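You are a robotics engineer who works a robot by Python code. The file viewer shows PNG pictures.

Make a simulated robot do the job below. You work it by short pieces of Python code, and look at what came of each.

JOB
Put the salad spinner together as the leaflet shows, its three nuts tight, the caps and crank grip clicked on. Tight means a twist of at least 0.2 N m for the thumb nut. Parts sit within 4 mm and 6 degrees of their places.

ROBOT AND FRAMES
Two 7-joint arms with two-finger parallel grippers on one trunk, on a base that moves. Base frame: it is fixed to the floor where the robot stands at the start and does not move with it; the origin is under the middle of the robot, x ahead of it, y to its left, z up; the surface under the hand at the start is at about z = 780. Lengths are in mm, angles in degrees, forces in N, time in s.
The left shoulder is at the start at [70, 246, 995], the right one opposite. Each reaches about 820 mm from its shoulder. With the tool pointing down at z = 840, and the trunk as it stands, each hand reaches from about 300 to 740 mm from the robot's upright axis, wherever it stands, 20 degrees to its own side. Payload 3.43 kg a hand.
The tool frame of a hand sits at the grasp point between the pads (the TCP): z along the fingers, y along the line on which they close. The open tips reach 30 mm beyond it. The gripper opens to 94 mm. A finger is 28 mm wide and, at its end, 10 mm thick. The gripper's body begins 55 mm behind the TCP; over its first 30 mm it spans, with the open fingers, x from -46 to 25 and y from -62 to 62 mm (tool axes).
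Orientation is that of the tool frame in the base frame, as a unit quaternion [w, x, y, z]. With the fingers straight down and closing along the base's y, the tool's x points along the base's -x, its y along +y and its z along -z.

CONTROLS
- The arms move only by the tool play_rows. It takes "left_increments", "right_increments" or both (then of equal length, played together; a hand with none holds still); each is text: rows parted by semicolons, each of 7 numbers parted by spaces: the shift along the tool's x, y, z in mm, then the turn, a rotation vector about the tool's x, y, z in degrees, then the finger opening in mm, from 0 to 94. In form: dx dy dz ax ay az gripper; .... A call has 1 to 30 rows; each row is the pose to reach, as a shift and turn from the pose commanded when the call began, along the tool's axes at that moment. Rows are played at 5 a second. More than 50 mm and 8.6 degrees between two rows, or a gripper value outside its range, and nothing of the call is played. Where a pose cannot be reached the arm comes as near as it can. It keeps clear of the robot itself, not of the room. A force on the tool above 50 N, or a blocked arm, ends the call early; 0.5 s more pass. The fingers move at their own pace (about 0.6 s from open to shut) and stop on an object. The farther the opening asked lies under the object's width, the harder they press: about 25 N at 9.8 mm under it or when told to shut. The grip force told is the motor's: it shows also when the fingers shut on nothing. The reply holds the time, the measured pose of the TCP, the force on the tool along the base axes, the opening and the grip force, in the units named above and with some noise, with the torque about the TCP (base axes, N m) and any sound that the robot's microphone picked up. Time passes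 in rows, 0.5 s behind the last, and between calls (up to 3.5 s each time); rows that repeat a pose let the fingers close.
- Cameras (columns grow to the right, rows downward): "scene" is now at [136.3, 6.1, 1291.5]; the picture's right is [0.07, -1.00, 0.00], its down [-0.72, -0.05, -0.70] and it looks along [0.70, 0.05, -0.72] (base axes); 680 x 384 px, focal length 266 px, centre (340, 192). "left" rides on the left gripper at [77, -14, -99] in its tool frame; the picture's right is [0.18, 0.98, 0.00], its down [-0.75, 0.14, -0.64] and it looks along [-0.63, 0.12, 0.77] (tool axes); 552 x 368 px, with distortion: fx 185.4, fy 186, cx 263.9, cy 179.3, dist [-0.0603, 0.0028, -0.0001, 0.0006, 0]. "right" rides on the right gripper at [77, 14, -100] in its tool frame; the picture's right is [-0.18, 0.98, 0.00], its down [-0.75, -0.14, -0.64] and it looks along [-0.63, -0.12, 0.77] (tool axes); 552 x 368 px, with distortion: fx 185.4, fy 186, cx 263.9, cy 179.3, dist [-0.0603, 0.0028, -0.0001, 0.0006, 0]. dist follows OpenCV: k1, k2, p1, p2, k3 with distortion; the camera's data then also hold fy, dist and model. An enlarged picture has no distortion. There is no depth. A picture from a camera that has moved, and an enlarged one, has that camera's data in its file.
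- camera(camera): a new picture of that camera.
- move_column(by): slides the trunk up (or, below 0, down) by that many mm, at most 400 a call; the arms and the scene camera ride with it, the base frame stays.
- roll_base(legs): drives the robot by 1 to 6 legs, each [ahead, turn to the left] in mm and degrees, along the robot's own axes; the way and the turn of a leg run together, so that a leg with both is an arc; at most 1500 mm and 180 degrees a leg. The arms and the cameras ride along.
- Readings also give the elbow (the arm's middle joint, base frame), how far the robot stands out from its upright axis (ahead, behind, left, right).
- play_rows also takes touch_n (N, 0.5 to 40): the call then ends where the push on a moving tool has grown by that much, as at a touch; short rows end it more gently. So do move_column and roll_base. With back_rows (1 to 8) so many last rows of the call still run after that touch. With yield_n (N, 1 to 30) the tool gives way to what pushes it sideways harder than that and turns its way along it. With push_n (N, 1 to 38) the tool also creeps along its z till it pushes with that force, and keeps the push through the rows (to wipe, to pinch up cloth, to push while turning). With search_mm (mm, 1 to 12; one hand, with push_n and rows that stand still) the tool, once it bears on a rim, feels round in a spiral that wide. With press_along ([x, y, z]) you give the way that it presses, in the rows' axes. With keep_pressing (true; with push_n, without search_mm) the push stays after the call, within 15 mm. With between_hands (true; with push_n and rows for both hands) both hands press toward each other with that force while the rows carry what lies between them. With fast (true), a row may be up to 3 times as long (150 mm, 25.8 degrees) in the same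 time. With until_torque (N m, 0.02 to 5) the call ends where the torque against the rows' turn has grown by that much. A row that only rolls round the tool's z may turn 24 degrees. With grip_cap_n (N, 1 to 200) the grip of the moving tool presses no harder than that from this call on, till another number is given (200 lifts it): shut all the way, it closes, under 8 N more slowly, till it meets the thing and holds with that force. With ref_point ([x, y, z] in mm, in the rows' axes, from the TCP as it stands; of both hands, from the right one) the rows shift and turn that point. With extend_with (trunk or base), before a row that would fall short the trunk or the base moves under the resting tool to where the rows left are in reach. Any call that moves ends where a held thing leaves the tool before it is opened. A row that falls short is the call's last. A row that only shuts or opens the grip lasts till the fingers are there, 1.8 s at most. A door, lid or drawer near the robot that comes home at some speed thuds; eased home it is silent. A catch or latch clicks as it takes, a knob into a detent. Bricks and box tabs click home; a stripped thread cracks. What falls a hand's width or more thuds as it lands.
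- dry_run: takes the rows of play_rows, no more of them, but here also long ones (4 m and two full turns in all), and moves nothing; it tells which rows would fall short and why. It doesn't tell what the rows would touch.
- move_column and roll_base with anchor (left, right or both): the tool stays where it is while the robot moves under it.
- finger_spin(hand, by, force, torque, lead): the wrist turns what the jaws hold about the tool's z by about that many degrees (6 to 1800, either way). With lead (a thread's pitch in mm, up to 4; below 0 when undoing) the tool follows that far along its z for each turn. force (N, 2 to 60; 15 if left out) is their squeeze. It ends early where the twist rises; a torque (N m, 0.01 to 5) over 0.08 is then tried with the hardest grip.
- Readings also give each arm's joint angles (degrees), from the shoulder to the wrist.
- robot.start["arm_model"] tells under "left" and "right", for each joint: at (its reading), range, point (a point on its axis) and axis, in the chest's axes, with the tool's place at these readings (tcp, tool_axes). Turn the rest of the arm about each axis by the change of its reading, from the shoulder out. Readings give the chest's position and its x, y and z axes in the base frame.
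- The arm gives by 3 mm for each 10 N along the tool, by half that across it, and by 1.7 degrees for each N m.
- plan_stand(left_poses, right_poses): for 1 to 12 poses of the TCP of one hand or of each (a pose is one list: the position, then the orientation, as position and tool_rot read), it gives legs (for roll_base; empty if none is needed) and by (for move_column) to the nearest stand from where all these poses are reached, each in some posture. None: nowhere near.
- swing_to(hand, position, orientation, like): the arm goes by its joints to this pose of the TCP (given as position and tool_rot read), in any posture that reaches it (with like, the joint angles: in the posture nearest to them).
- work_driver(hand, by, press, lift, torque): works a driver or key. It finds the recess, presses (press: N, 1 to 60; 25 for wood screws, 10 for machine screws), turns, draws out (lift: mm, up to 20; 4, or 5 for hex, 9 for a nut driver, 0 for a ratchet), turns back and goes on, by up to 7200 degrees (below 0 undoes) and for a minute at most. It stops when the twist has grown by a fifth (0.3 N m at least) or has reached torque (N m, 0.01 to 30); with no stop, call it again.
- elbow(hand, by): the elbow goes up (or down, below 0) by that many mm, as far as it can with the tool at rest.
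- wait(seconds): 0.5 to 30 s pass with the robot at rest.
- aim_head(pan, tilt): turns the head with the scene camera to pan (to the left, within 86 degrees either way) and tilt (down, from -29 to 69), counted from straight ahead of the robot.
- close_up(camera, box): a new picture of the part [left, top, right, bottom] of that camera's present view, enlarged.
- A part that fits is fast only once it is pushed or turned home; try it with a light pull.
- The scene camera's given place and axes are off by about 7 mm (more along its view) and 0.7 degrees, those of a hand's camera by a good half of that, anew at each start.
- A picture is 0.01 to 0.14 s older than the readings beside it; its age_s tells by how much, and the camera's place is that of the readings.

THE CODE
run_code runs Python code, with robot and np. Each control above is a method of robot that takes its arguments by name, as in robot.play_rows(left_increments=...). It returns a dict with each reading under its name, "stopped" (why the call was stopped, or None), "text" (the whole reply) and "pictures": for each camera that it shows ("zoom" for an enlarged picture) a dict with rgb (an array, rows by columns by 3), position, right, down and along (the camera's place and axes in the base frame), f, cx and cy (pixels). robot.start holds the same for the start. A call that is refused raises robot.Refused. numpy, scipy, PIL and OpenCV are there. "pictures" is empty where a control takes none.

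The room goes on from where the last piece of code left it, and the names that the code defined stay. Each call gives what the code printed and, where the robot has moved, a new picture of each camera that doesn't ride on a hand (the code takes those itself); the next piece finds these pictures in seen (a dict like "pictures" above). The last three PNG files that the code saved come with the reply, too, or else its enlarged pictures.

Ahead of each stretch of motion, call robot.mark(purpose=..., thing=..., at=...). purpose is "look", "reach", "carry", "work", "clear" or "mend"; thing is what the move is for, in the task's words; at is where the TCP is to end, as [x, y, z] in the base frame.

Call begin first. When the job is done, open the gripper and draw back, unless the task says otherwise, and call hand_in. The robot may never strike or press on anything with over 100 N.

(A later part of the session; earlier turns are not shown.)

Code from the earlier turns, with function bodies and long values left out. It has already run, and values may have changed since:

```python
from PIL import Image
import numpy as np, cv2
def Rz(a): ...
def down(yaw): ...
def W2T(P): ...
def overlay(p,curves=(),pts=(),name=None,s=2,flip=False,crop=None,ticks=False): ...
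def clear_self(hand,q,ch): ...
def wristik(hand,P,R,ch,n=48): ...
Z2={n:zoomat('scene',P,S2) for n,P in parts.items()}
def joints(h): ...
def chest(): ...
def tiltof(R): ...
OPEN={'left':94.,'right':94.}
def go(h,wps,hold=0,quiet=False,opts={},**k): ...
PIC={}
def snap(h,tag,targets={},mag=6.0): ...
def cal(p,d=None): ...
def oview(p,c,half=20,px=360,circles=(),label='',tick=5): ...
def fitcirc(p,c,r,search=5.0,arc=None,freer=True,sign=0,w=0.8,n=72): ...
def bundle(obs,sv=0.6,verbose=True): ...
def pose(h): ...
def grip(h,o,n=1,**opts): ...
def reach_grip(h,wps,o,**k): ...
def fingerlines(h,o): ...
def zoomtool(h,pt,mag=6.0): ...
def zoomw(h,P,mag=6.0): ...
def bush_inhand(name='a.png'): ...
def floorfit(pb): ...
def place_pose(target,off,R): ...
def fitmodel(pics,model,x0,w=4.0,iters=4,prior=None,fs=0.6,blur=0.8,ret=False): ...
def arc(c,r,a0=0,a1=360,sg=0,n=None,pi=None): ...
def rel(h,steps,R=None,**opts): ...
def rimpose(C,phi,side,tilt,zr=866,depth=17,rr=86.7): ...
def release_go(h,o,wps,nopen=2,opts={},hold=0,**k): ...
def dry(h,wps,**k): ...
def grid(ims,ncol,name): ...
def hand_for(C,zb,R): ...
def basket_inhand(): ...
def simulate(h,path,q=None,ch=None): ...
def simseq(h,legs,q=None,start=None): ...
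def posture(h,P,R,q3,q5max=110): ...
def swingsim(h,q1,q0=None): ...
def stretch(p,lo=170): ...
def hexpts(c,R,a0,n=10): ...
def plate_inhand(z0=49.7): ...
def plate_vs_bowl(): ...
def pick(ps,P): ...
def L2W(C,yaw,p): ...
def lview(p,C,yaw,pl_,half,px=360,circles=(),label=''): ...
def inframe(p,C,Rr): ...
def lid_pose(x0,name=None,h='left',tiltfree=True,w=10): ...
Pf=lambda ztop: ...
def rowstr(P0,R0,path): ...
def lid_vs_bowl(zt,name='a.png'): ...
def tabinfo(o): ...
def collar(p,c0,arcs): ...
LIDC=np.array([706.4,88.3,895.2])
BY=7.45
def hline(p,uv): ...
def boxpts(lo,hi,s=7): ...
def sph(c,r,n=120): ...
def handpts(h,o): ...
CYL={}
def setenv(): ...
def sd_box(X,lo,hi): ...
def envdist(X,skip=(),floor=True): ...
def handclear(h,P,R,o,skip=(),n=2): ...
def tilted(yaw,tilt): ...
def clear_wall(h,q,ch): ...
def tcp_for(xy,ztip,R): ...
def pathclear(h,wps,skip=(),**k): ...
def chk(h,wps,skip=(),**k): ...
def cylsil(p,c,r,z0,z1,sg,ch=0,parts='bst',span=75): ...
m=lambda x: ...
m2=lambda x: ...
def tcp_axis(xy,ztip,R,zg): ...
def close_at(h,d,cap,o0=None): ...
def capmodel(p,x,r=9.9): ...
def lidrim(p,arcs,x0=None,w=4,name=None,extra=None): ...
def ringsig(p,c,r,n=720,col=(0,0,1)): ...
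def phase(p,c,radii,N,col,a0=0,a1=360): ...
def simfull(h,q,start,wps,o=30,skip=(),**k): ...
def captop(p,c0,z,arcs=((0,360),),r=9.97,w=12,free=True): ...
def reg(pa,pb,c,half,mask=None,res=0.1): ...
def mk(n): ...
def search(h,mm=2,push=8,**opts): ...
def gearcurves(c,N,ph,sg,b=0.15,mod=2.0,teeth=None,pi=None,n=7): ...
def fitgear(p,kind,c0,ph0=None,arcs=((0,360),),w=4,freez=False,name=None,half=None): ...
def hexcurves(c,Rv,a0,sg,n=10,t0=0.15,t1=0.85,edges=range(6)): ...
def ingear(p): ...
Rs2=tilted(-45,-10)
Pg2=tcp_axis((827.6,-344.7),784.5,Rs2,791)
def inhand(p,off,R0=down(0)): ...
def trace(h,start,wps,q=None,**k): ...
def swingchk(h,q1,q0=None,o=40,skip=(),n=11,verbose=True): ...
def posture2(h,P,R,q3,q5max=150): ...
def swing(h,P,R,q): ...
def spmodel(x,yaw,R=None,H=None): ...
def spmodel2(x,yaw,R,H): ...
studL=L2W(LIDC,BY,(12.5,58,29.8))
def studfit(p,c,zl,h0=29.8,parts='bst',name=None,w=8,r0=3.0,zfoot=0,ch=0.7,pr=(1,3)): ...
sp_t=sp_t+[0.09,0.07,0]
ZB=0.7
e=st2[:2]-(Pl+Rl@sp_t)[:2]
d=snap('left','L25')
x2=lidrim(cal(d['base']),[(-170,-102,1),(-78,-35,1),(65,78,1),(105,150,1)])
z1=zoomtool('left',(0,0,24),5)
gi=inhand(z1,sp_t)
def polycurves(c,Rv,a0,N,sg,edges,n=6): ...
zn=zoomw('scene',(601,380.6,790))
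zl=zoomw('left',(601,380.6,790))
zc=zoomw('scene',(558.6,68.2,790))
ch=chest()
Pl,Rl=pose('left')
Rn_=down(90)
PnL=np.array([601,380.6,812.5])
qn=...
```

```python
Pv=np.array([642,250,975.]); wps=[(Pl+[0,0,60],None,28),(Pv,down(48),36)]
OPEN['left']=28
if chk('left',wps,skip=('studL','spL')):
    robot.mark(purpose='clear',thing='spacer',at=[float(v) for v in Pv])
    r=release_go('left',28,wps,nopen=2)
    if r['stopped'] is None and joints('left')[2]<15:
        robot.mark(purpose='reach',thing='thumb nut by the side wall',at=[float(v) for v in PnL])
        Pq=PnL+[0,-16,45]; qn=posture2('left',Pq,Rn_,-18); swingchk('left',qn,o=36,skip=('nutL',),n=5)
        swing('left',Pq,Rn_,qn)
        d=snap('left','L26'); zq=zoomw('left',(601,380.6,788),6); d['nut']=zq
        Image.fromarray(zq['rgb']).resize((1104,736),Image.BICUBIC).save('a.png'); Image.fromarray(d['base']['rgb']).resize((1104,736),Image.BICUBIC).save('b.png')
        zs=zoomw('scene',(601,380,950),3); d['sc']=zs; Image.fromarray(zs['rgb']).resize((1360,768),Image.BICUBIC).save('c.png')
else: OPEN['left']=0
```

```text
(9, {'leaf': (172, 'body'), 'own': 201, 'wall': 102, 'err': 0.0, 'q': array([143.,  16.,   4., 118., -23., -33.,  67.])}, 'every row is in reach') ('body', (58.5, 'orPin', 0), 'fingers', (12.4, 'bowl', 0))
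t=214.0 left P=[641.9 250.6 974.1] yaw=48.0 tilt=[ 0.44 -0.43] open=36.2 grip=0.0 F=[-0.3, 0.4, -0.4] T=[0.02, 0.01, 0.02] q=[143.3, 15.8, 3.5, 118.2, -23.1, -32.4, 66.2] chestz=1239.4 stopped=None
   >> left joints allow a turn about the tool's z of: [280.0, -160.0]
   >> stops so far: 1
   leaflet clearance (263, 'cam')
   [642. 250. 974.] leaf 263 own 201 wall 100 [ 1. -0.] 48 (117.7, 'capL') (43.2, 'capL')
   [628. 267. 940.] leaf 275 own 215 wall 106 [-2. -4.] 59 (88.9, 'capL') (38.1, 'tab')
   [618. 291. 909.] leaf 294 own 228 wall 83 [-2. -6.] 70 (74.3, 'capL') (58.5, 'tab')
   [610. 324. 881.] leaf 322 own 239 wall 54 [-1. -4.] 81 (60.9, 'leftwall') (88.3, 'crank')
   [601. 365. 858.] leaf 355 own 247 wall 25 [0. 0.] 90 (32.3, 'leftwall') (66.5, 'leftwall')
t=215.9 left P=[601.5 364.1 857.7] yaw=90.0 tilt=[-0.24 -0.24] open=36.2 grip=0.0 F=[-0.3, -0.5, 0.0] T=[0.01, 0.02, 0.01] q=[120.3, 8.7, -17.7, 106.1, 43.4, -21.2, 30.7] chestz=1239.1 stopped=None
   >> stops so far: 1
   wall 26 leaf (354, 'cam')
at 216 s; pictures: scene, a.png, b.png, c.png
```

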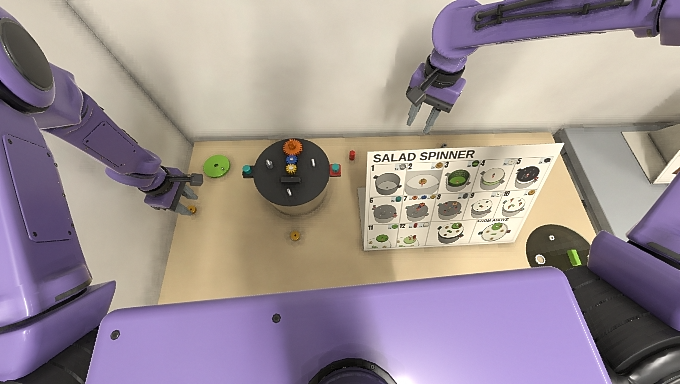

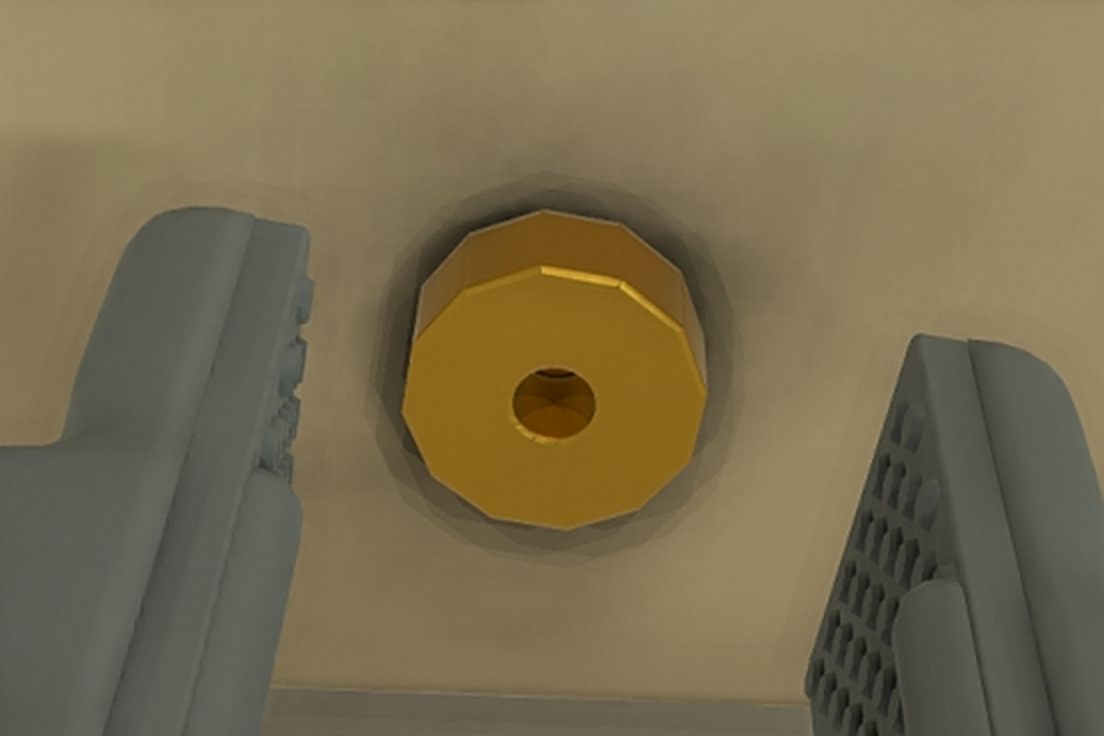

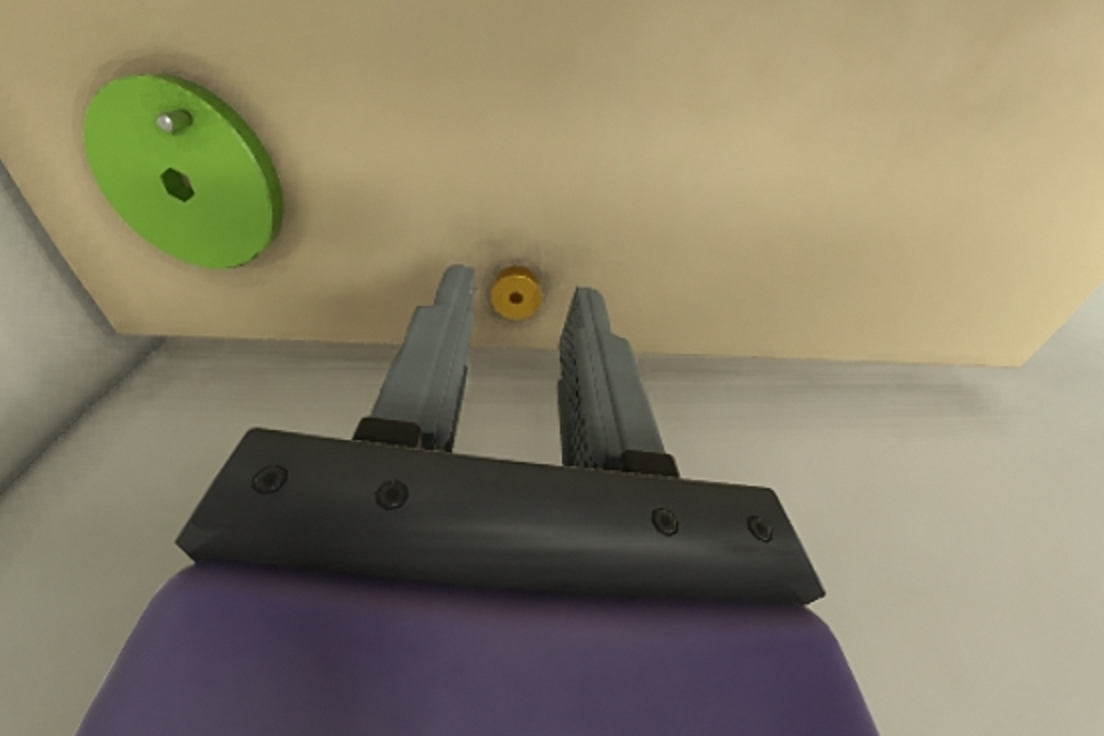

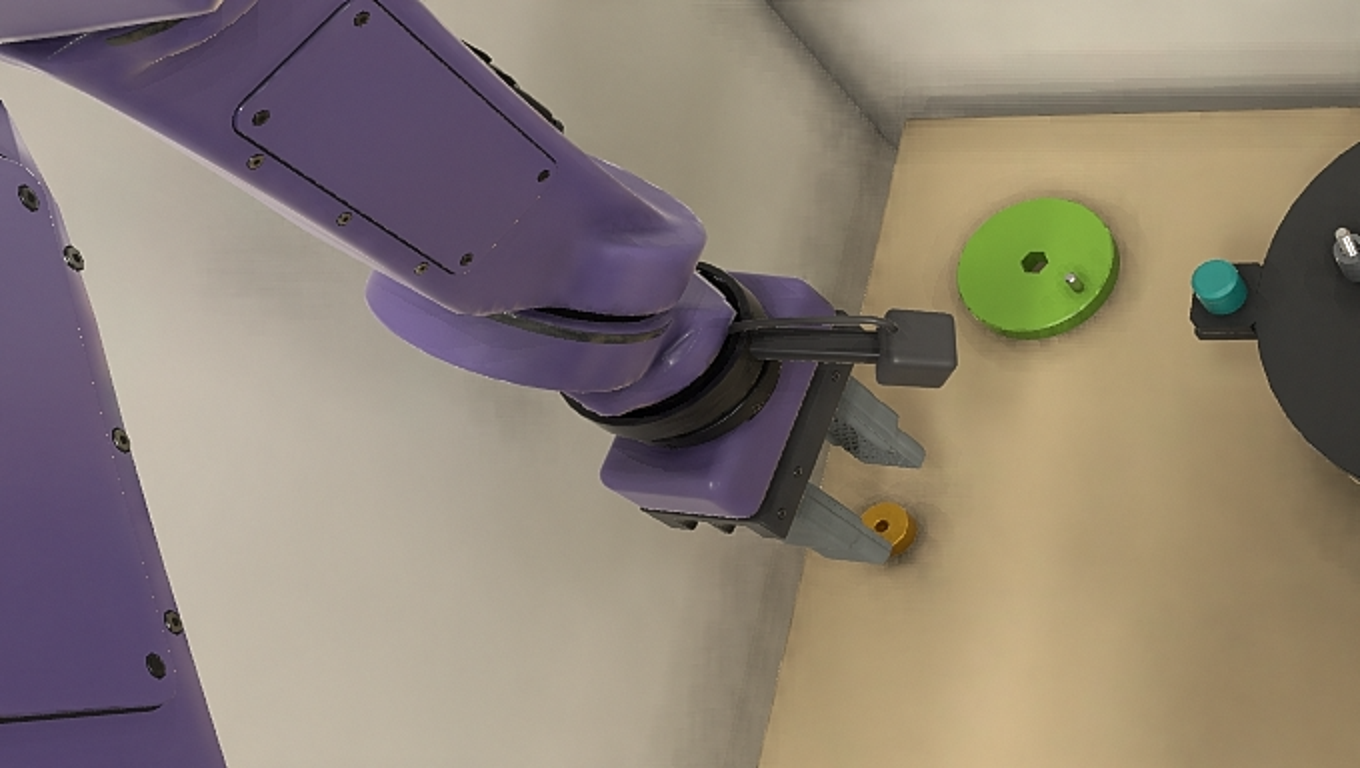

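```python
d['crank']=zoomw('left',(751.5,351.8,790),2.2); d['crankH']=zoomw('left',(748,340,791),4.5)
Pt=np.array([Pg2[0]+6,Pg2[1],960]); q1=posture('right',Pt,Rs2,-3); swingchk('right',q1,o=30,skip=('sp2',),n=5)
robot.mark(purpose='reach',thing='spacer behind the leaflet',at=[float(v) for v in Pg2])
r=swing('right',Pt,Rs2,q1); OPEN['right']=30
wps=[(Pg2+[3,0,60],None,26),(Pg2+[0,0,32],None,26)]
if r['stopped'] is None and chk('right',wps,skip=('sp2',),step=28):
    go('right',wps,hold=1,step=28)
    d=snap('right','R20'); zq=zoomw('right',(827.6,-344.7,790),6); d['sp']=zq; d['sp1']=zoomw('right',(904.9,-359,790),6)
    g=cal(zq); c0=fitcirc(g,np.array([827.6,-344.7,796.]),4.2,search=5); print(c0)
    xs=fitmodel(g,lambda x:spmodel(x,-45,7.43,16),[c0[0][0],c0[0][1],780],w=10,iters=5,prior=[99,99,0.01])
    overlay(g,[c[0] for c in spmodel(xs,-45,7.43,16)],name='a.png',s=2); Image.fromarray(d['base']['rgb']).resize((1104,736),Image.BICUBIC).save('b.png'); print(pose('right')[0])
```

```text
[ 795. -218. 1045.] leaf 69 own 235 wall 85 [-4.  2.] -25 (61.1, 'leaflet') (47.7, 'leaflet')
   [ 800. -245. 1016.] leaf 52 own 246 wall 71 [-8.  4.] -30 (42.7, 'leaflet') (45.0, 'leaflet')
   [ 809. -275.  992.] leaf 43 own 257 wall 62 [-10.   5.] -35 (36.9, 'leaflet') (45.0, 'leaflet')
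   [ 821. -309.  973.] leaf 42 own 267 wall 57 [-9.  7.] -40 (43.1, 'leaflet') (49.7, 'leaflet')
   [ 836. -348.  960.] leaf 45 own 276 wall 55 [-7.  7.] -45 (50.1, 'leaflet') (58.3, 'leaflet')
t=217.4 right P=[ 837.8 -347.1  959.8] yaw=-44.8 tilt=[-7.27  6.94] open=30.3 grip=0.2 F=[-0.2, -0.3, 0.1] T=[0.01, 0.02, -0.02] q=[129.8, 21.9, -3.1, 89.6, 6.9, -53.7, 57.8] chestz=1239.8 stopped=None
   >> stops so far: 1
   wall 54 leaf (46, 'body')
(6, {'leaf': (33, 'body'), 'own': 278, 'wall': 54, 'err': 0.0, 'q': array([111.,  23.,   2.,  81.,   5., -43.,  52.])}, 'every row is in reach') ('body', (32.8, 'leaflet', 5), 'fingers', (42.4, 'leaflet', 5))
t=219.2 right P=[ 828.3 -347.8  844.9] yaw=-44.9 tilt=[-7.15  6.9 ] open=26.3 grip=0.0 F=[0.2, 0.2, 0.2] T=[0.01, 0.0, -0.02] q=[111.0, 22.8, 1.1, 81.3, 5.6, -42.5, 51.7] chestz=1239.8 stopped=None
   >> right joints allow a turn about the tool's z of: [150.0, -260.0]
   >> stops so far: 1
   leaflet clearance (30, 'body')
(array([ 826.46, -345.19,  796.  ]), np.float64(3.9798480242301966), 0.14618742295288203, 1.0)
  fit [ 826.37 -344.81  780.  ] sd [0.04 0.04 0.01] rms px 0.63 ok 76/96
[ 828.07 -346.08  845.34]
at 219 s; pictures: scene, a.png, b.png
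```

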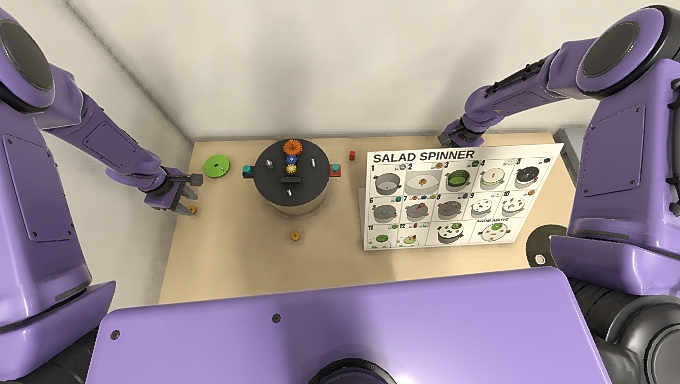

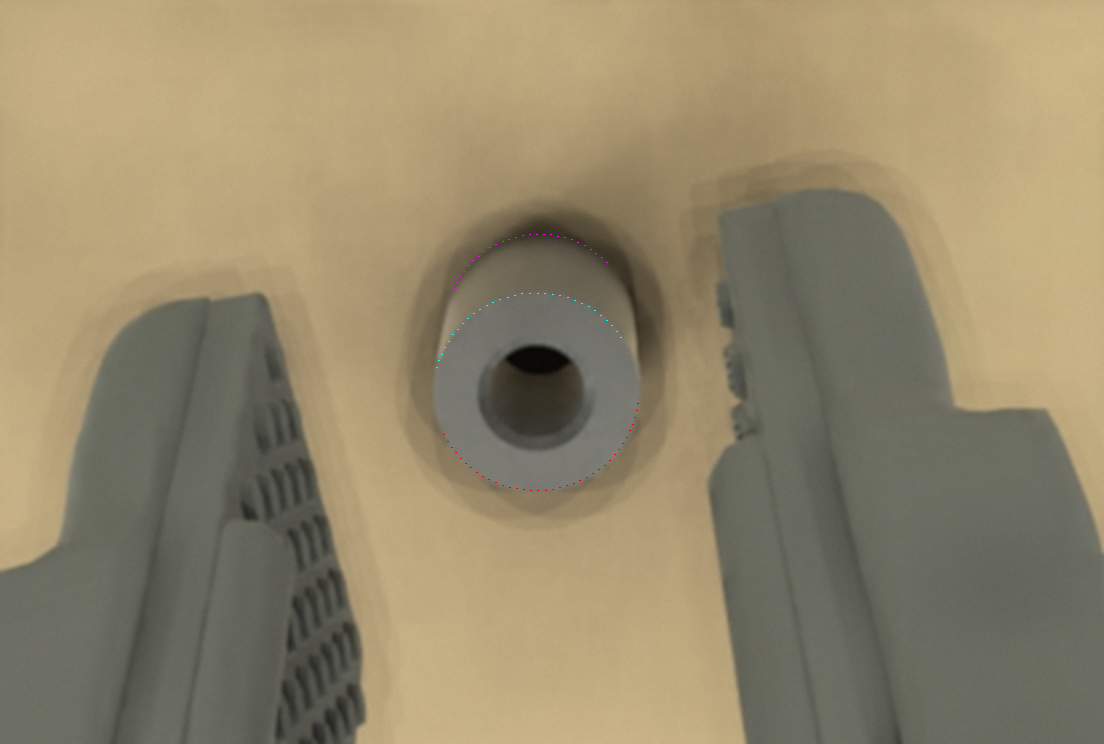

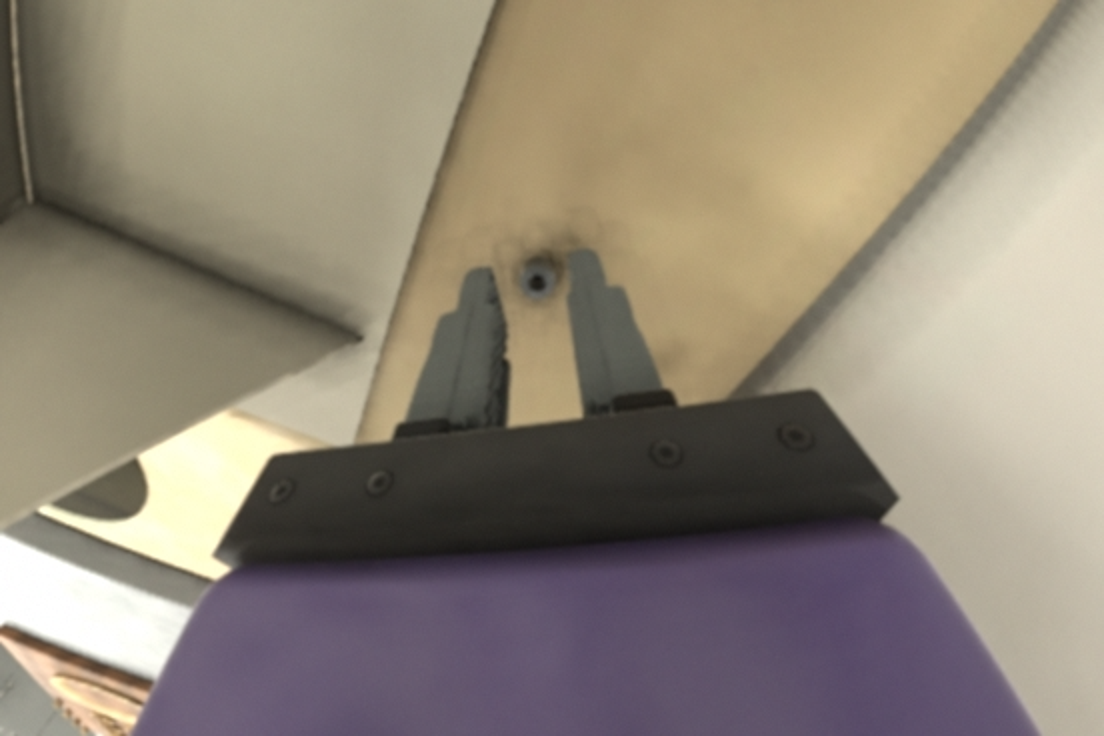

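```python
Pg2=tcp_axis((826.4,-344.95),785.0,Rs2,791); print(Pg2)
wps=[(Pg2+[0,0,12],Rs2,24),(Pg2,Rs2,24)]
if chk('right',wps,skip=('sp2',),step=14):
    go('right',wps,hold=1,step=14)
    zq=zoomw('right',(826.4,-344.9,790),6); g=cal(zq)
    xs=fitmodel(g,lambda x:spmodel(x,-45,7.43,16),[826.4,-344.9,780],w=14,iters=6,prior=[99,99,0.01])
    overlay(g,[c[0] for c in spmodel(xs,-45,7.43,16)],name='a.png',s=2); Pr,Rr=pose('right'); print(Pr, Rr.T@(xs-Pr), Rr.T@(xs+[0,0,11]-Pr))
```

```text
[ 829.34 -347.89  814.54]
(4, {'leaf': (28, 'body'), 'own': 295, 'wall': 62, 'err': 0.0, 'q': array([105.,  23.,   3.,  77.,   6., -41.,  51.])}, 'every row is in reach') ('body', (28.2, 'leaflet', 3), 'fingers', (38.9, 'leaflet', 3))
t=220.4 right P=[ 831.8 -350.   814.2] yaw=-45.1 tilt=[-7.1   7.02] open=24.3 grip=0.0 F=[-0.2, 1.0, -0.6] T=[0.01, 0.03, 0.02] q=[105.0, 22.9, 2.8, 76.2, 6.1, -41.9, 50.5] chestz=1239.8 stopped=None
   >> right joints allow a turn about the tool's z of: [150.0, -260.0]
   >> stops so far: 1
   leaflet clearance (30, 'body')
  fit [ 826.38 -343.95  780.  ] sd [0.03 0.03 0.01] rms px 0.25 ok 69/96
[ 830.53 -347.87  814.13] [-0.3  -0.16 34.6 ] [ 1.61 -0.16 23.77]
at 220 s; pictures: scene, a.png
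```

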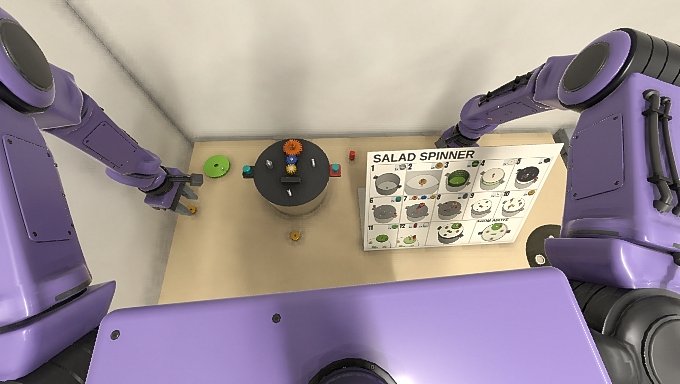

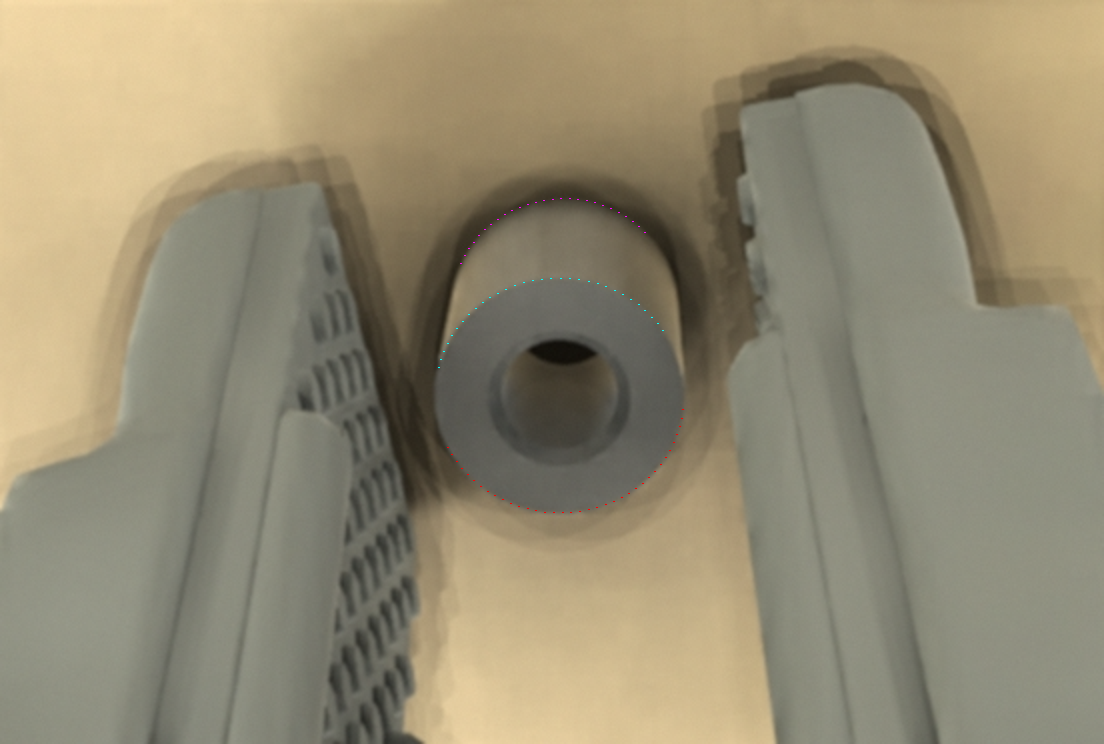

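```python
close_at('right',(0,0,0),6)
Pr,Rr=pose('right'); Rg=tilted(0,-10)
sp_t=np.array([-0.3,-0.1,34.6])
zq=zoomtool('right',(0,0,26),6); gi=inhand(zq,sp_t,Rg)
def spmodel3(x,R=7.43,H=16):
    c=(x[0],x[1],x[2]+H)
    return [arc(c,R,-50,40,0),arc(c,R,135,235,0),arc((x[0],x[1],x[2]),R,135,225,0)]
xi=fitmodel(gi,spmodel3,[0,0,0],w=8,iters=6,prior=[99,99,0.01]); overlay(gi,[c[0] for c in spmodel3(xi)],name='a.png',s=2)
sp_t=sp_t+Rg.T@xi; print(sp_t)
studR=L2W(LIDC,BY,(12.7,-58.3,30))
Rps=tilted(-10,-10); Pps=place_pose(studR+[0,0,30],sp_t,Rps)
wps=[(Pr+[3,0,50],None,None),(Pr+[10,10,200],None,None),((800,-130,1040),tilted(-25,-10),None),(Pps+[12,-25,25],Rps,None),(Pps,Rps,None)]
chk('right',wps,skip=('sp2',),step=40); trace('right',(Pr,Rr),wps,step=40)
```

```text
t=221.6 right P=[ 830.6 -349.2  814.3] yaw=-45.4 tilt=[-6.98  7.  ] open=13.7 grip=5.2 F=[0.1, 0.0, 0.7] T=[-0.02, -0.02, 0.0] q=[105.0, 22.9, 2.7, 76.4, 6.2, -41.7, 50.7] chestz=1239.8 stopped=None
   >> left_mean force: [-0.03, -0.14, 0.22]
   >> right_mean force: [0.01, -0.19, 0.0]
   >> right joints allow a turn about the tool's z of: [150.0, -260.0]
   >> stops so far: 1
  fit [0.72 0.06 0.  ] sd [0.02 0.05 0.01] rms px 0.37 ok 63/69
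[-1.01 -0.04 34.48]
(17, {'leaf': (33, 'body'), 'own': 205, 'wall': 48, 'err': 0.0, 'q': array([127., -18.,  27.,  79.,  13., -62.,  72.])}, 'every row is in reach') ('body', (31.8, 'leaflet', 0), 'fingers', (33.3, 'studR', 16))
    [ 833. -349.  832.] [108.  23.   2.  79.   6. -43.  52.] 298 (33, 'body') 58 0.0
    [ 835. -348.  864.] [114.  23.   0.  82.   6. -45.  53.] 294 (38, 'body') 56 0.0
    [ 836. -346.  902.] [120.  22.  -1.  86.   7. -48.  55.] 288 (44, 'body') 54 0.0
    [ 838. -344.  940.] [126.  21.  -2.  88.   8. -51.  57.] 280 (46, 'cam') 52 0.0
    [ 840. -341.  978.] [132.  20.  -3.  90.   9. -56.  59.] 270 (51, 'body') 50 0.0
    [ 838. -323. 1010.] [136.  18.  -3.  92.  10. -59.  62.] 258 (63, 'body') 49 0.0
    [ 831. -287. 1021.] [138.  15.   0.  93.  10. -60.  63.] 245 (69, 'body') 48 0.0
    [ 824. -250. 1026.] [138.  12.   4.  94.  10. -60.  64.] 235 (72, 'body') 49 0.0
    [ 817. -213. 1030.] [138.   9.   7.  94.  11. -60.  65.] 227 (75, 'body') 49 0.0
    [ 809. -176. 1034.] [137.   5.  11.  93.  11. -61.  66.] 220 (78, 'body') 50 0.0
    [ 800. -139. 1037.] [137.   2.  14.  92.  12. -62.  67.] 215 (79, 'body') 52 0.0
    [ 789. -103. 1035.] [136.  -2.  18.  90.  12. -62.  68.] 211 (75, 'body') 57 0.0
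    [ 774.  -68. 1028.] [134.  -5.  21.  89.  12. -62.  69.] 209 (66, 'body') 65 0.0
    [ 760.  -34. 1022.] [132.  -9.  24.  86.  12. -63.  70.] 208 (58, 'body') 74 0.0
    [ 746.    0. 1013.] [130. -13.  26.  82.  12. -64.  70.] 206 (60, 'body') 82 0.0
    [736.  22. 998.] [128. -16.  27.  80.  12. -63.  71.] 205 (63, 'body') 88 0.0
    [731.  31. 989.] [126. -18.  27.  79.  12. -62.  72.] 206 (66, 'body') 91 0.0
at 222 s; pictures: scene, a.png
```

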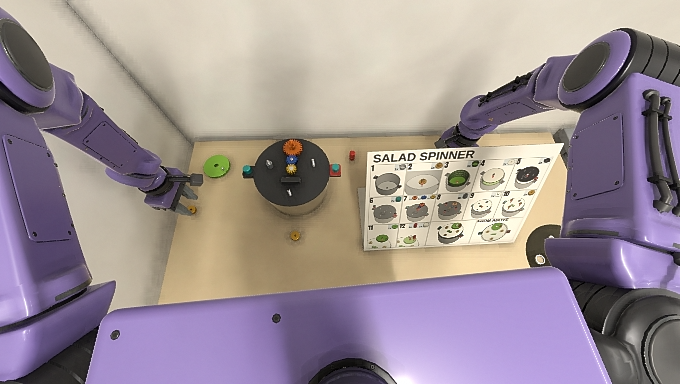

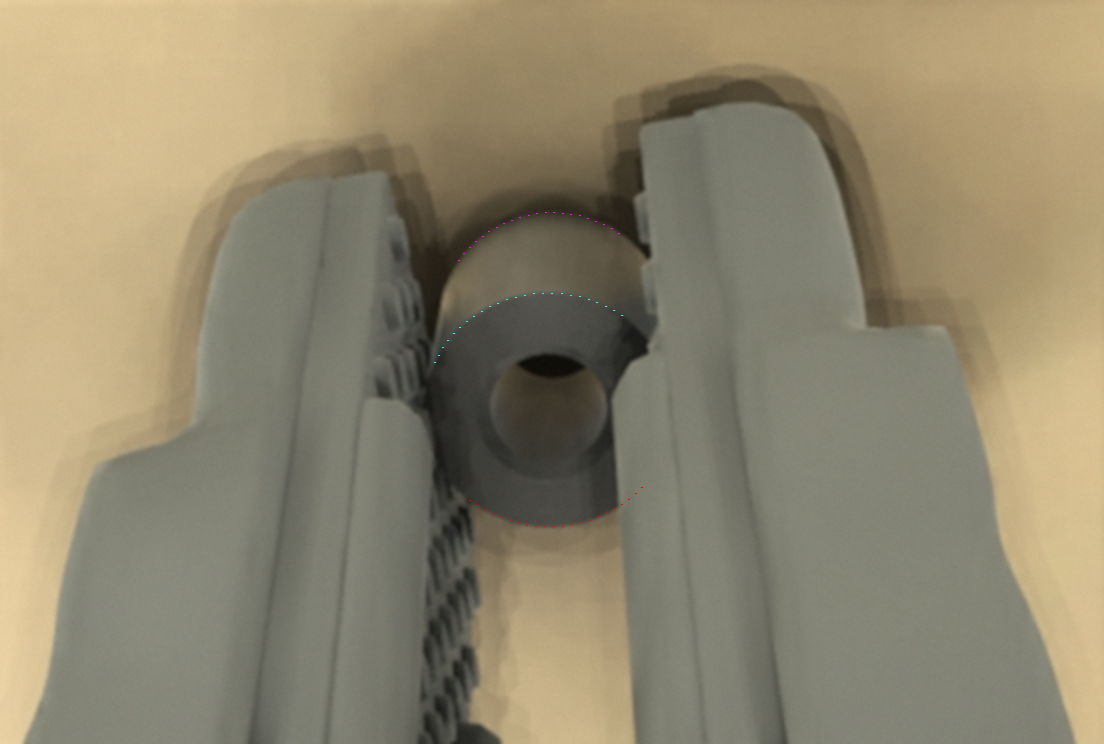

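```python
Pps=place_pose(studR+[0,0,9],sp_t,Rps)
wps=[(Pr+[3,0,50],None,None),(Pr+[10,10,200],None,None),((800,-130,1040),tilted(-25,-10),None),(Pps+[8,-15,40],Rps,None),(Pps,Rps,None)]
if chk('right',wps,skip=('sp2',),step=40):
    robot.mark(purpose='carry',thing='spacer',at=[float(v) for v in Pps+[0,0,-39]])
    go('right',wps,hold=1,step=40)
    d=snap('right','R21'); x=lidrim(cal(d['base']),[(-150,-102,1),(-78,-70,1),(-35,70,1),(105,150,1)],name='a.png')
    z1=zoomw('right',studR+[0,0,-5],5); d['st']=z1
    st=studfit(cal(z1),L2W(x,BY,(12.7,-58.3,0)),x[2]+ZB,h0=8,parts='bs',name='b.png')
    xi=fitmodel(inhand(z1,sp_t,Rg),spmodel3,[0,0,0],w=6,iters=6,prior=[99,99,0.01])
    Pr,Rr=pose('right'); e=st[:2]-(Pr+Rr@sp_t)[:2]; print('bottom',Pr+Rr@sp_t,e,tiltof(Rr),tiltof(Rps), Rz(BY).T@np.r_[st[:2]-x[:2],0])
```

```text
(17, {'leaf': (33, 'body'), 'own': 206, 'wall': 48, 'err': 0.0, 'q': array([124., -19.,  25.,  78.,  12., -60.,  71.])}, 'every row is in reach') ('body', (31.9, 'leaflet', 0), 'fingers', (12.7, 'studR', 16))
t=225.6 right P=[731.   31.8 967. ] yaw=-9.7 tilt=[-9.7   1.74] open=13.7 grip=5.1 F=[-0.1, -0.8, -0.5] T=[-0.03, -0.02, -0.03] q=[121.1, -13.8, 31.0, 78.4, 0.8, -60.0, 76.8] chestz=1240.9 stopped=None
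   >> right joints allow a turn about the tool's z of: [30.0, -290.0]
   >> stops so far: 1
   leaflet clearance (61, 'body')
  fit [706.97  89.01 893.79] sd [0.4  0.27 0.27] rms px 0.17 ok 72/102
  fit [727.42  33.05   3.03   8.  ] sd [0.07 0.04 0.04 3.  ] rms px 0.36 ok 63/63
  fit [-0.08 -0.04  0.  ] sd [0.03 0.06 0.01] rms px 0.31 ok 57/69
bottom [726.43  32.85 933.19] [0.98 0.2 ] [-9.79  1.75] [-9.8   1.73] [ 13.02 -58.14   0.  ]
at 226 s; pictures: scene, a.png, b.png
```

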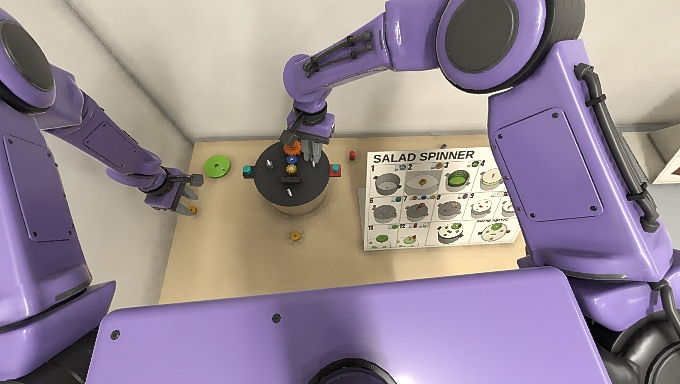

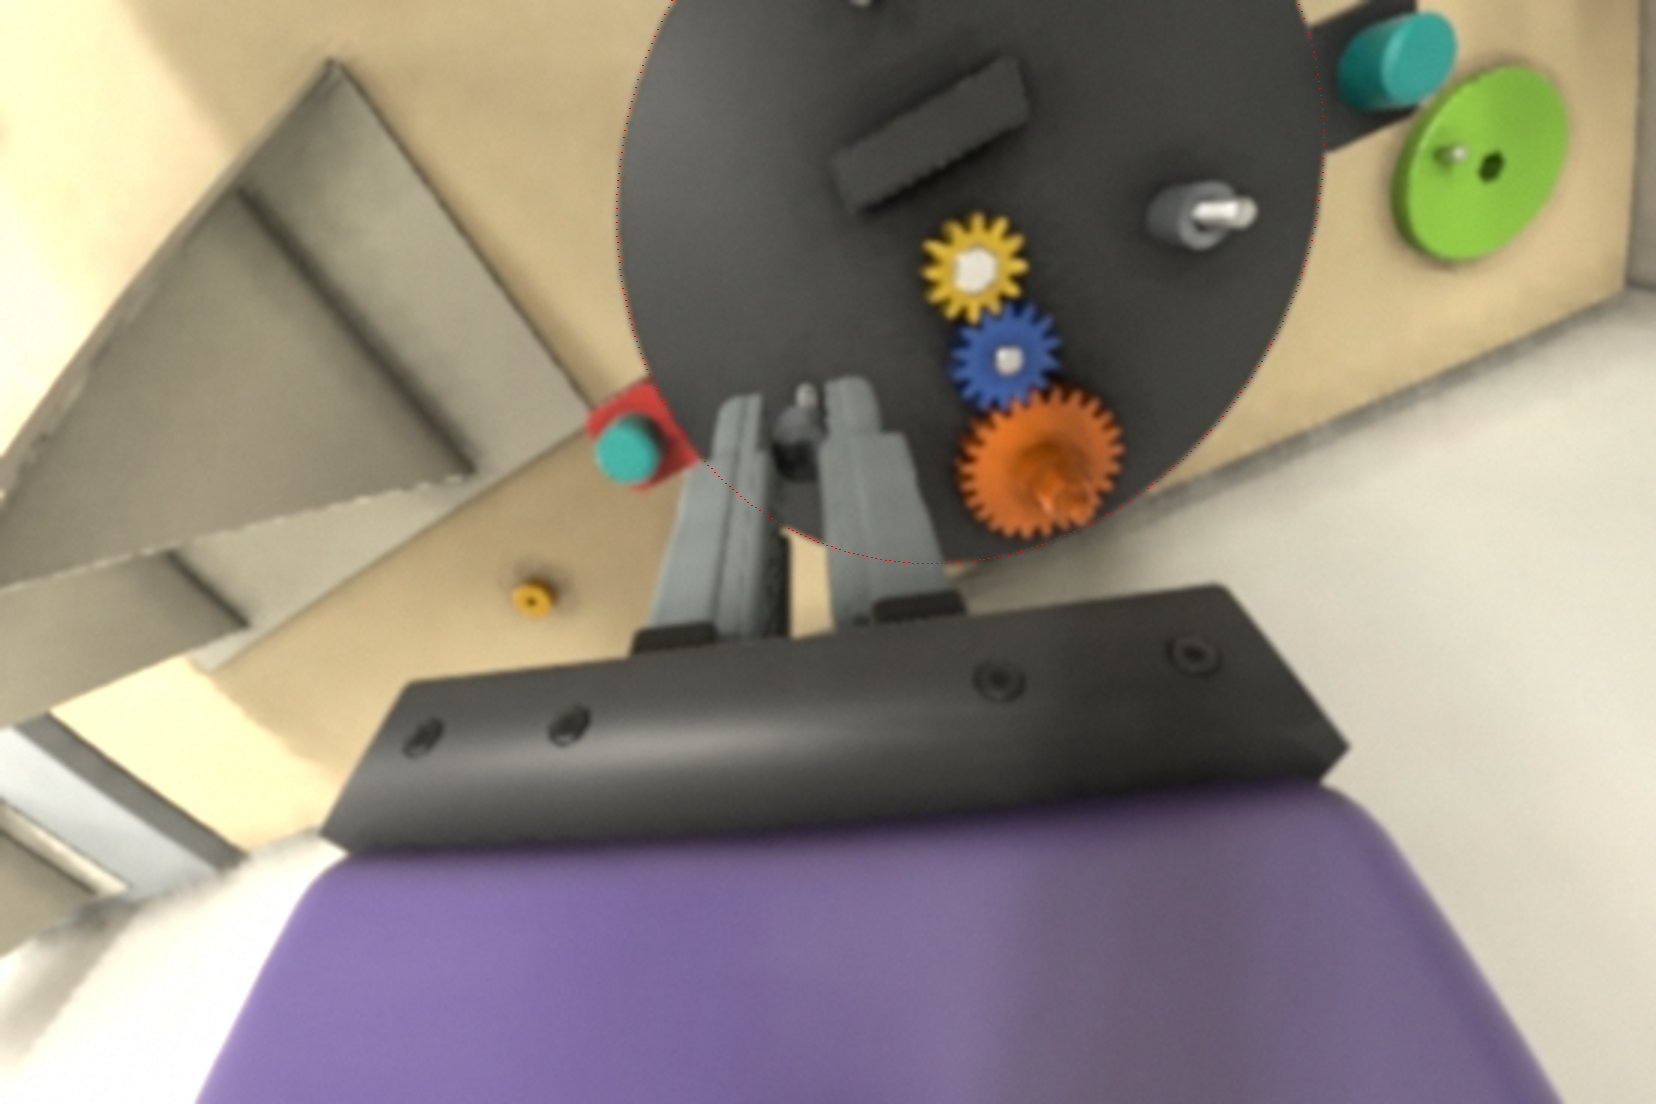

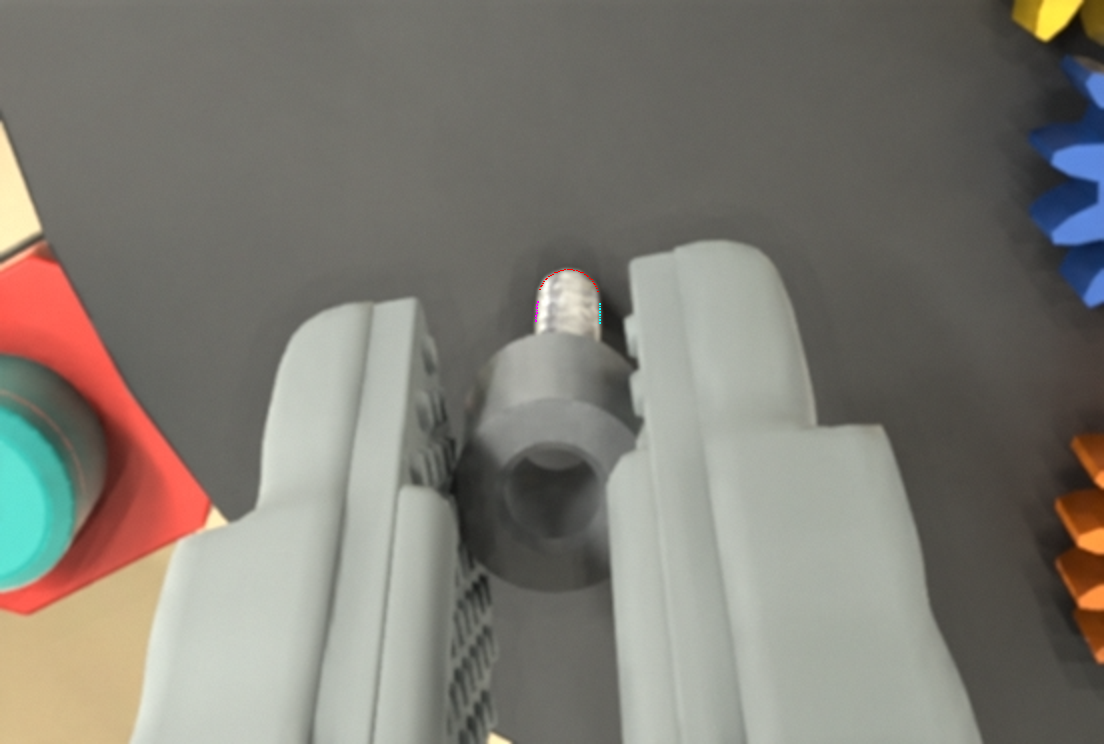

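```python
r=rel('right',[(e[0]-0.1,e[1],z) for z in (-3,-7,-11,-16,-21,-26,-31,-35,-37.5,-39.5)],touch_n=2.5)
d=snap('right','R22'); x2=lidrim(cal(d['base']),[(-150,-102,1),(-78,-70,1),(-35,70,1),(105,150,1)])
Pr,Rr=pose('right'); print('bottom',Pr+Rr@sp_t, Rz(BY).T@(Pr+Rr@sp_t-x2))
z1=zoomtool('right',(0,0,24),5); d['st']=z1
xi=fitmodel(inhand(z1,sp_t,Rg),lambda x:spmodel3(x)[1:],[0,0,0],w=6,iters=6,prior=[99,99,0.01])
Image.fromarray(z1['rgb']).resize((1104,736),Image.BICUBIC).save('b.png')
```

```text
t=228.3 right P=[731.1  30.9 929.9] yaw=-9.9 tilt=[-9.69  1.87] open=13.7 grip=4.9 F=[-0.4, 0.0, 0.1] T=[-0.02, -0.01, 0.0] q=[114.9, -13.3, 31.2, 76.0, -5.1, -57.4, 78.1] chestz=1240.0 stopped=stopped in row 10 (right hand): the force on the tool changed by as much as was asked; the commanded pose now lies on the row's line, as far along as the tool got
   >> right joints allow a turn about the tool's z of: [50.0, -290.0]
   >> stops so far: 1
   >> stopped in row 10 (right hand): the force on the tool changed by as much as was asked; the commanded pose now lies on the row's line, as far along as the tool got
  fit [705.5   87.57 894.64] sd [0.45 0.28 0.19] rms px 0.21 ok 59/102
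bottom [725.92  30.8  895.6 ] [ 12.88 -58.94   0.96]
  fit [-0.1  -0.02 -0.  ] sd [0.04 0.06 0.01] rms px 0.25 ok 42/47
at 228 s; pictures: scene, b.png
```

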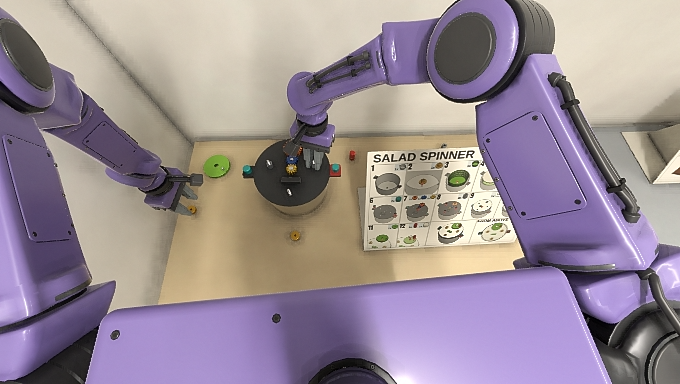

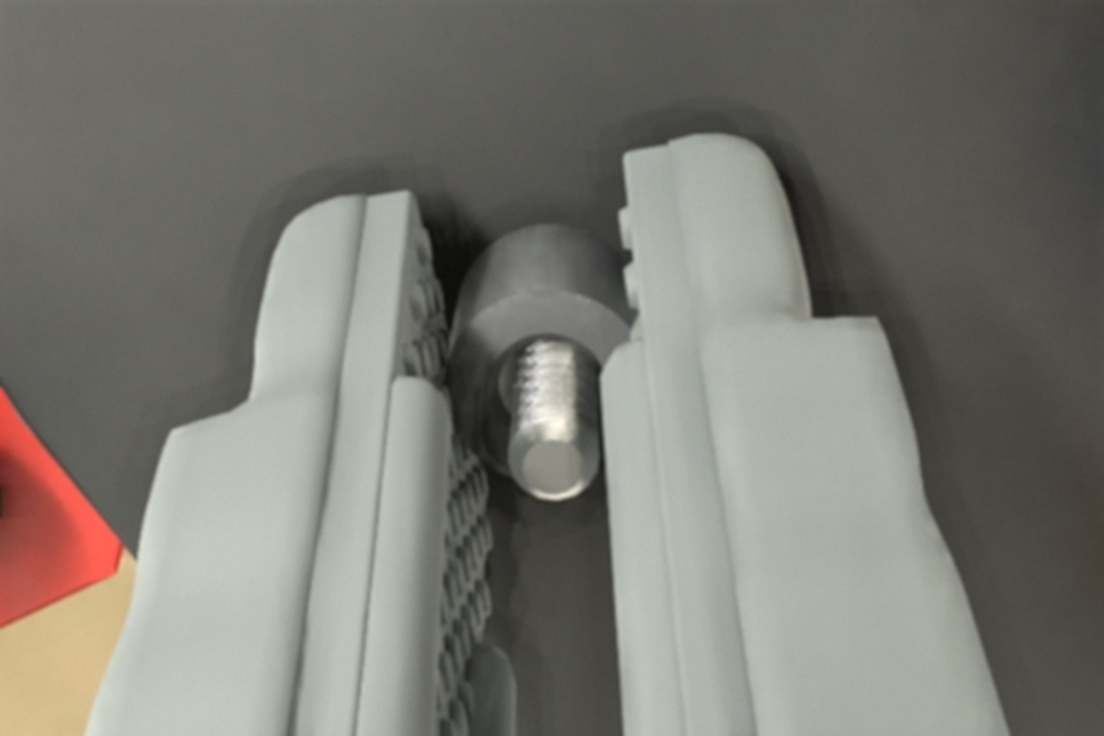

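```python
del CYL['sp2']; CYL['spR']=(studR[0],studR[1],7.5,895,911.5)
g=cal(PIC['R20']['sp1']); a1=np.degrees(np.arctan2(*(np.array([904.9,-359])-g['position'][:2])[::-1]))
x1=fitmodel(g,lambda x:spmodel(x,a1,7.43,16),[904.2,-359,780],w=14,iters=6,prior=[99,99,0.01])
Pr,Rr=pose('right')
for yaw,tl in ((-18,5),(-30,6),(-10,5),(-25,7)):
    R=tilted(yaw,tl); Pg=tcp_axis((904.6,-359.1),784.3,R,791)
    wps=[(Pr+[0,0,55],None,28),((790,-60,1030),None,None),((865,-220,1020),tilted(yaw,0),None),((Pg[0]-8,Pg[1]+10,960),R,None),(Pg+[0,0,32],R,26),(Pg,R,None)]
    print(yaw,tl,Pg,end=' '); simfull('right',joints('right'),(Pr,Rr),wps,o=28,skip=('sp1','studR','spR'),step=42,astep=8)
```

```text
fit [ 905.34 -357.91  780.  ] sd [0.06 0.07 0.01] rms px 0.62 ok 53/96
-18 5 [ 902.67 -358.47  814.19] 17 {'leaf': (46, 'fore'), 'own': 221, 'wall': 19, 'err': 0.0, 'q': array([100.,  26.,  14.,  66., -27., -38.,  46.])} body (21.3, 'backwall', 814) fingers (6.4, 'bowl', 934)
-30 6 [ 902.49 -357.88  814.14] 17 {'leaf': (48, 'fore'), 'own': 221, 'wall': 14, 'err': 0.0, 'q': array([100.,  23.,  10.,  67., -24., -36.,  57.])} body (21.9, 'backwall', 814) fingers (6.4, 'bowl', 934)
-10 5 [ 902.6  -358.75  814.19] 17 {'leaf': (41, 'cam'), 'own': 221, 'wall': 24, 'err': 0.0, 'q': array([ 99.,  28.,  17.,  66., -29., -39.,  39.])} body (22.0, 'backwall', 814) fingers (6.4, 'bowl', 934)
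-25 7 [ 902.03 -357.9   814.08] 17 {'leaf': (46, 'fore'), 'own': 221, 'wall': 18, 'err': 0.0, 'q': array([101.,  24.,  11.,  68., -27., -34.,  54.])} body (24.0, 'backwall', 814) fingers (6.4, 'bowl', 934)
at 228 s; pictures: none, as the robot has not moved
```

```python
Rs1=tilted(-10,6); Pg1=tcp_axis((904.9,-358.8),784.5,Rs1,791)
wps=[(Pr+[0,0,55],None,28),((790,-60,1030),tilted(-10,-3),None),((860,-220,1020),tilted(-10,5),None),((Pg1[0]-8,Pg1[1]+10,960),Rs1,None),(Pg1+[0,0,30],Rs1,26)]
OPEN['right']=28
if chk('right',wps,skip=('sp1','studR','spR'),step=42,astep=8):
    robot.mark(purpose='reach',thing='spacer by the back wall',at=[float(v) for v in Pg1])
    r=release_go('right',28,wps,nopen=2,hold=1,step=42,astep=8)
    d=snap('right','R23'); zq=zoomw('right',(904.9,-358.8,790),6); d['sp']=zq; g=cal(zq)
    c0=fitcirc(g,np.array([904.9,-358.8,796.]),4.2,search=5); print(c0)
    xs=fitmodel(g,lambda x:spmodel(x,-10,7.43,16),[c0[0][0],c0[0][1],780],w=10,iters=5,prior=[99,99,0.01])
    overlay(g,[c[0] for c in spmodel(xs,-10,7.43,16)],name='a.png',s=2); print(pose('right')[0], clear_wall('right',joints('right'),chest()))
else: OPEN['right']=0
```

```text
(16, {'leaf': (42, 'cam'), 'own': 215, 'wall': 25, 'err': 0.0, 'q': array([106.,  28.,  14.,  72., -30., -38.,  40.])}, 'every row is in reach') ('body', (23.2, 'backwall', 15), 'fingers', (11.2, 'bowl', 0))
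t=233.0 right P=[ 901.7 -359.8  844.2] yaw=-10.0 tilt=[ 5.77 -0.96] open=26.5 grip=0.0 F=[0.2, 0.8, 0.0] T=[0.01, 0.02, -0.03] q=[106.4, 28.1, 12.9, 73.1, -29.8, -37.4, 40.2] chestz=1239.9 stopped=None
   >> right joints allow a turn about the tool's z of: [180.0, -230.0]
   >> stops so far: 1
   leaflet clearance (40, 'cam')
(array([ 904.47, -360.05,  796.  ]), np.float64(3.9834739438294333), 0.1616937562317783, 0.8472222222222222)
  fit [ 904.33 -359.79  780.  ] sd [0.02 0.03 0.01] rms px 0.29 ok 93/96
[ 900.54 -359.27  844.72] 27
at 233 s; pictures: scene, a.png
```

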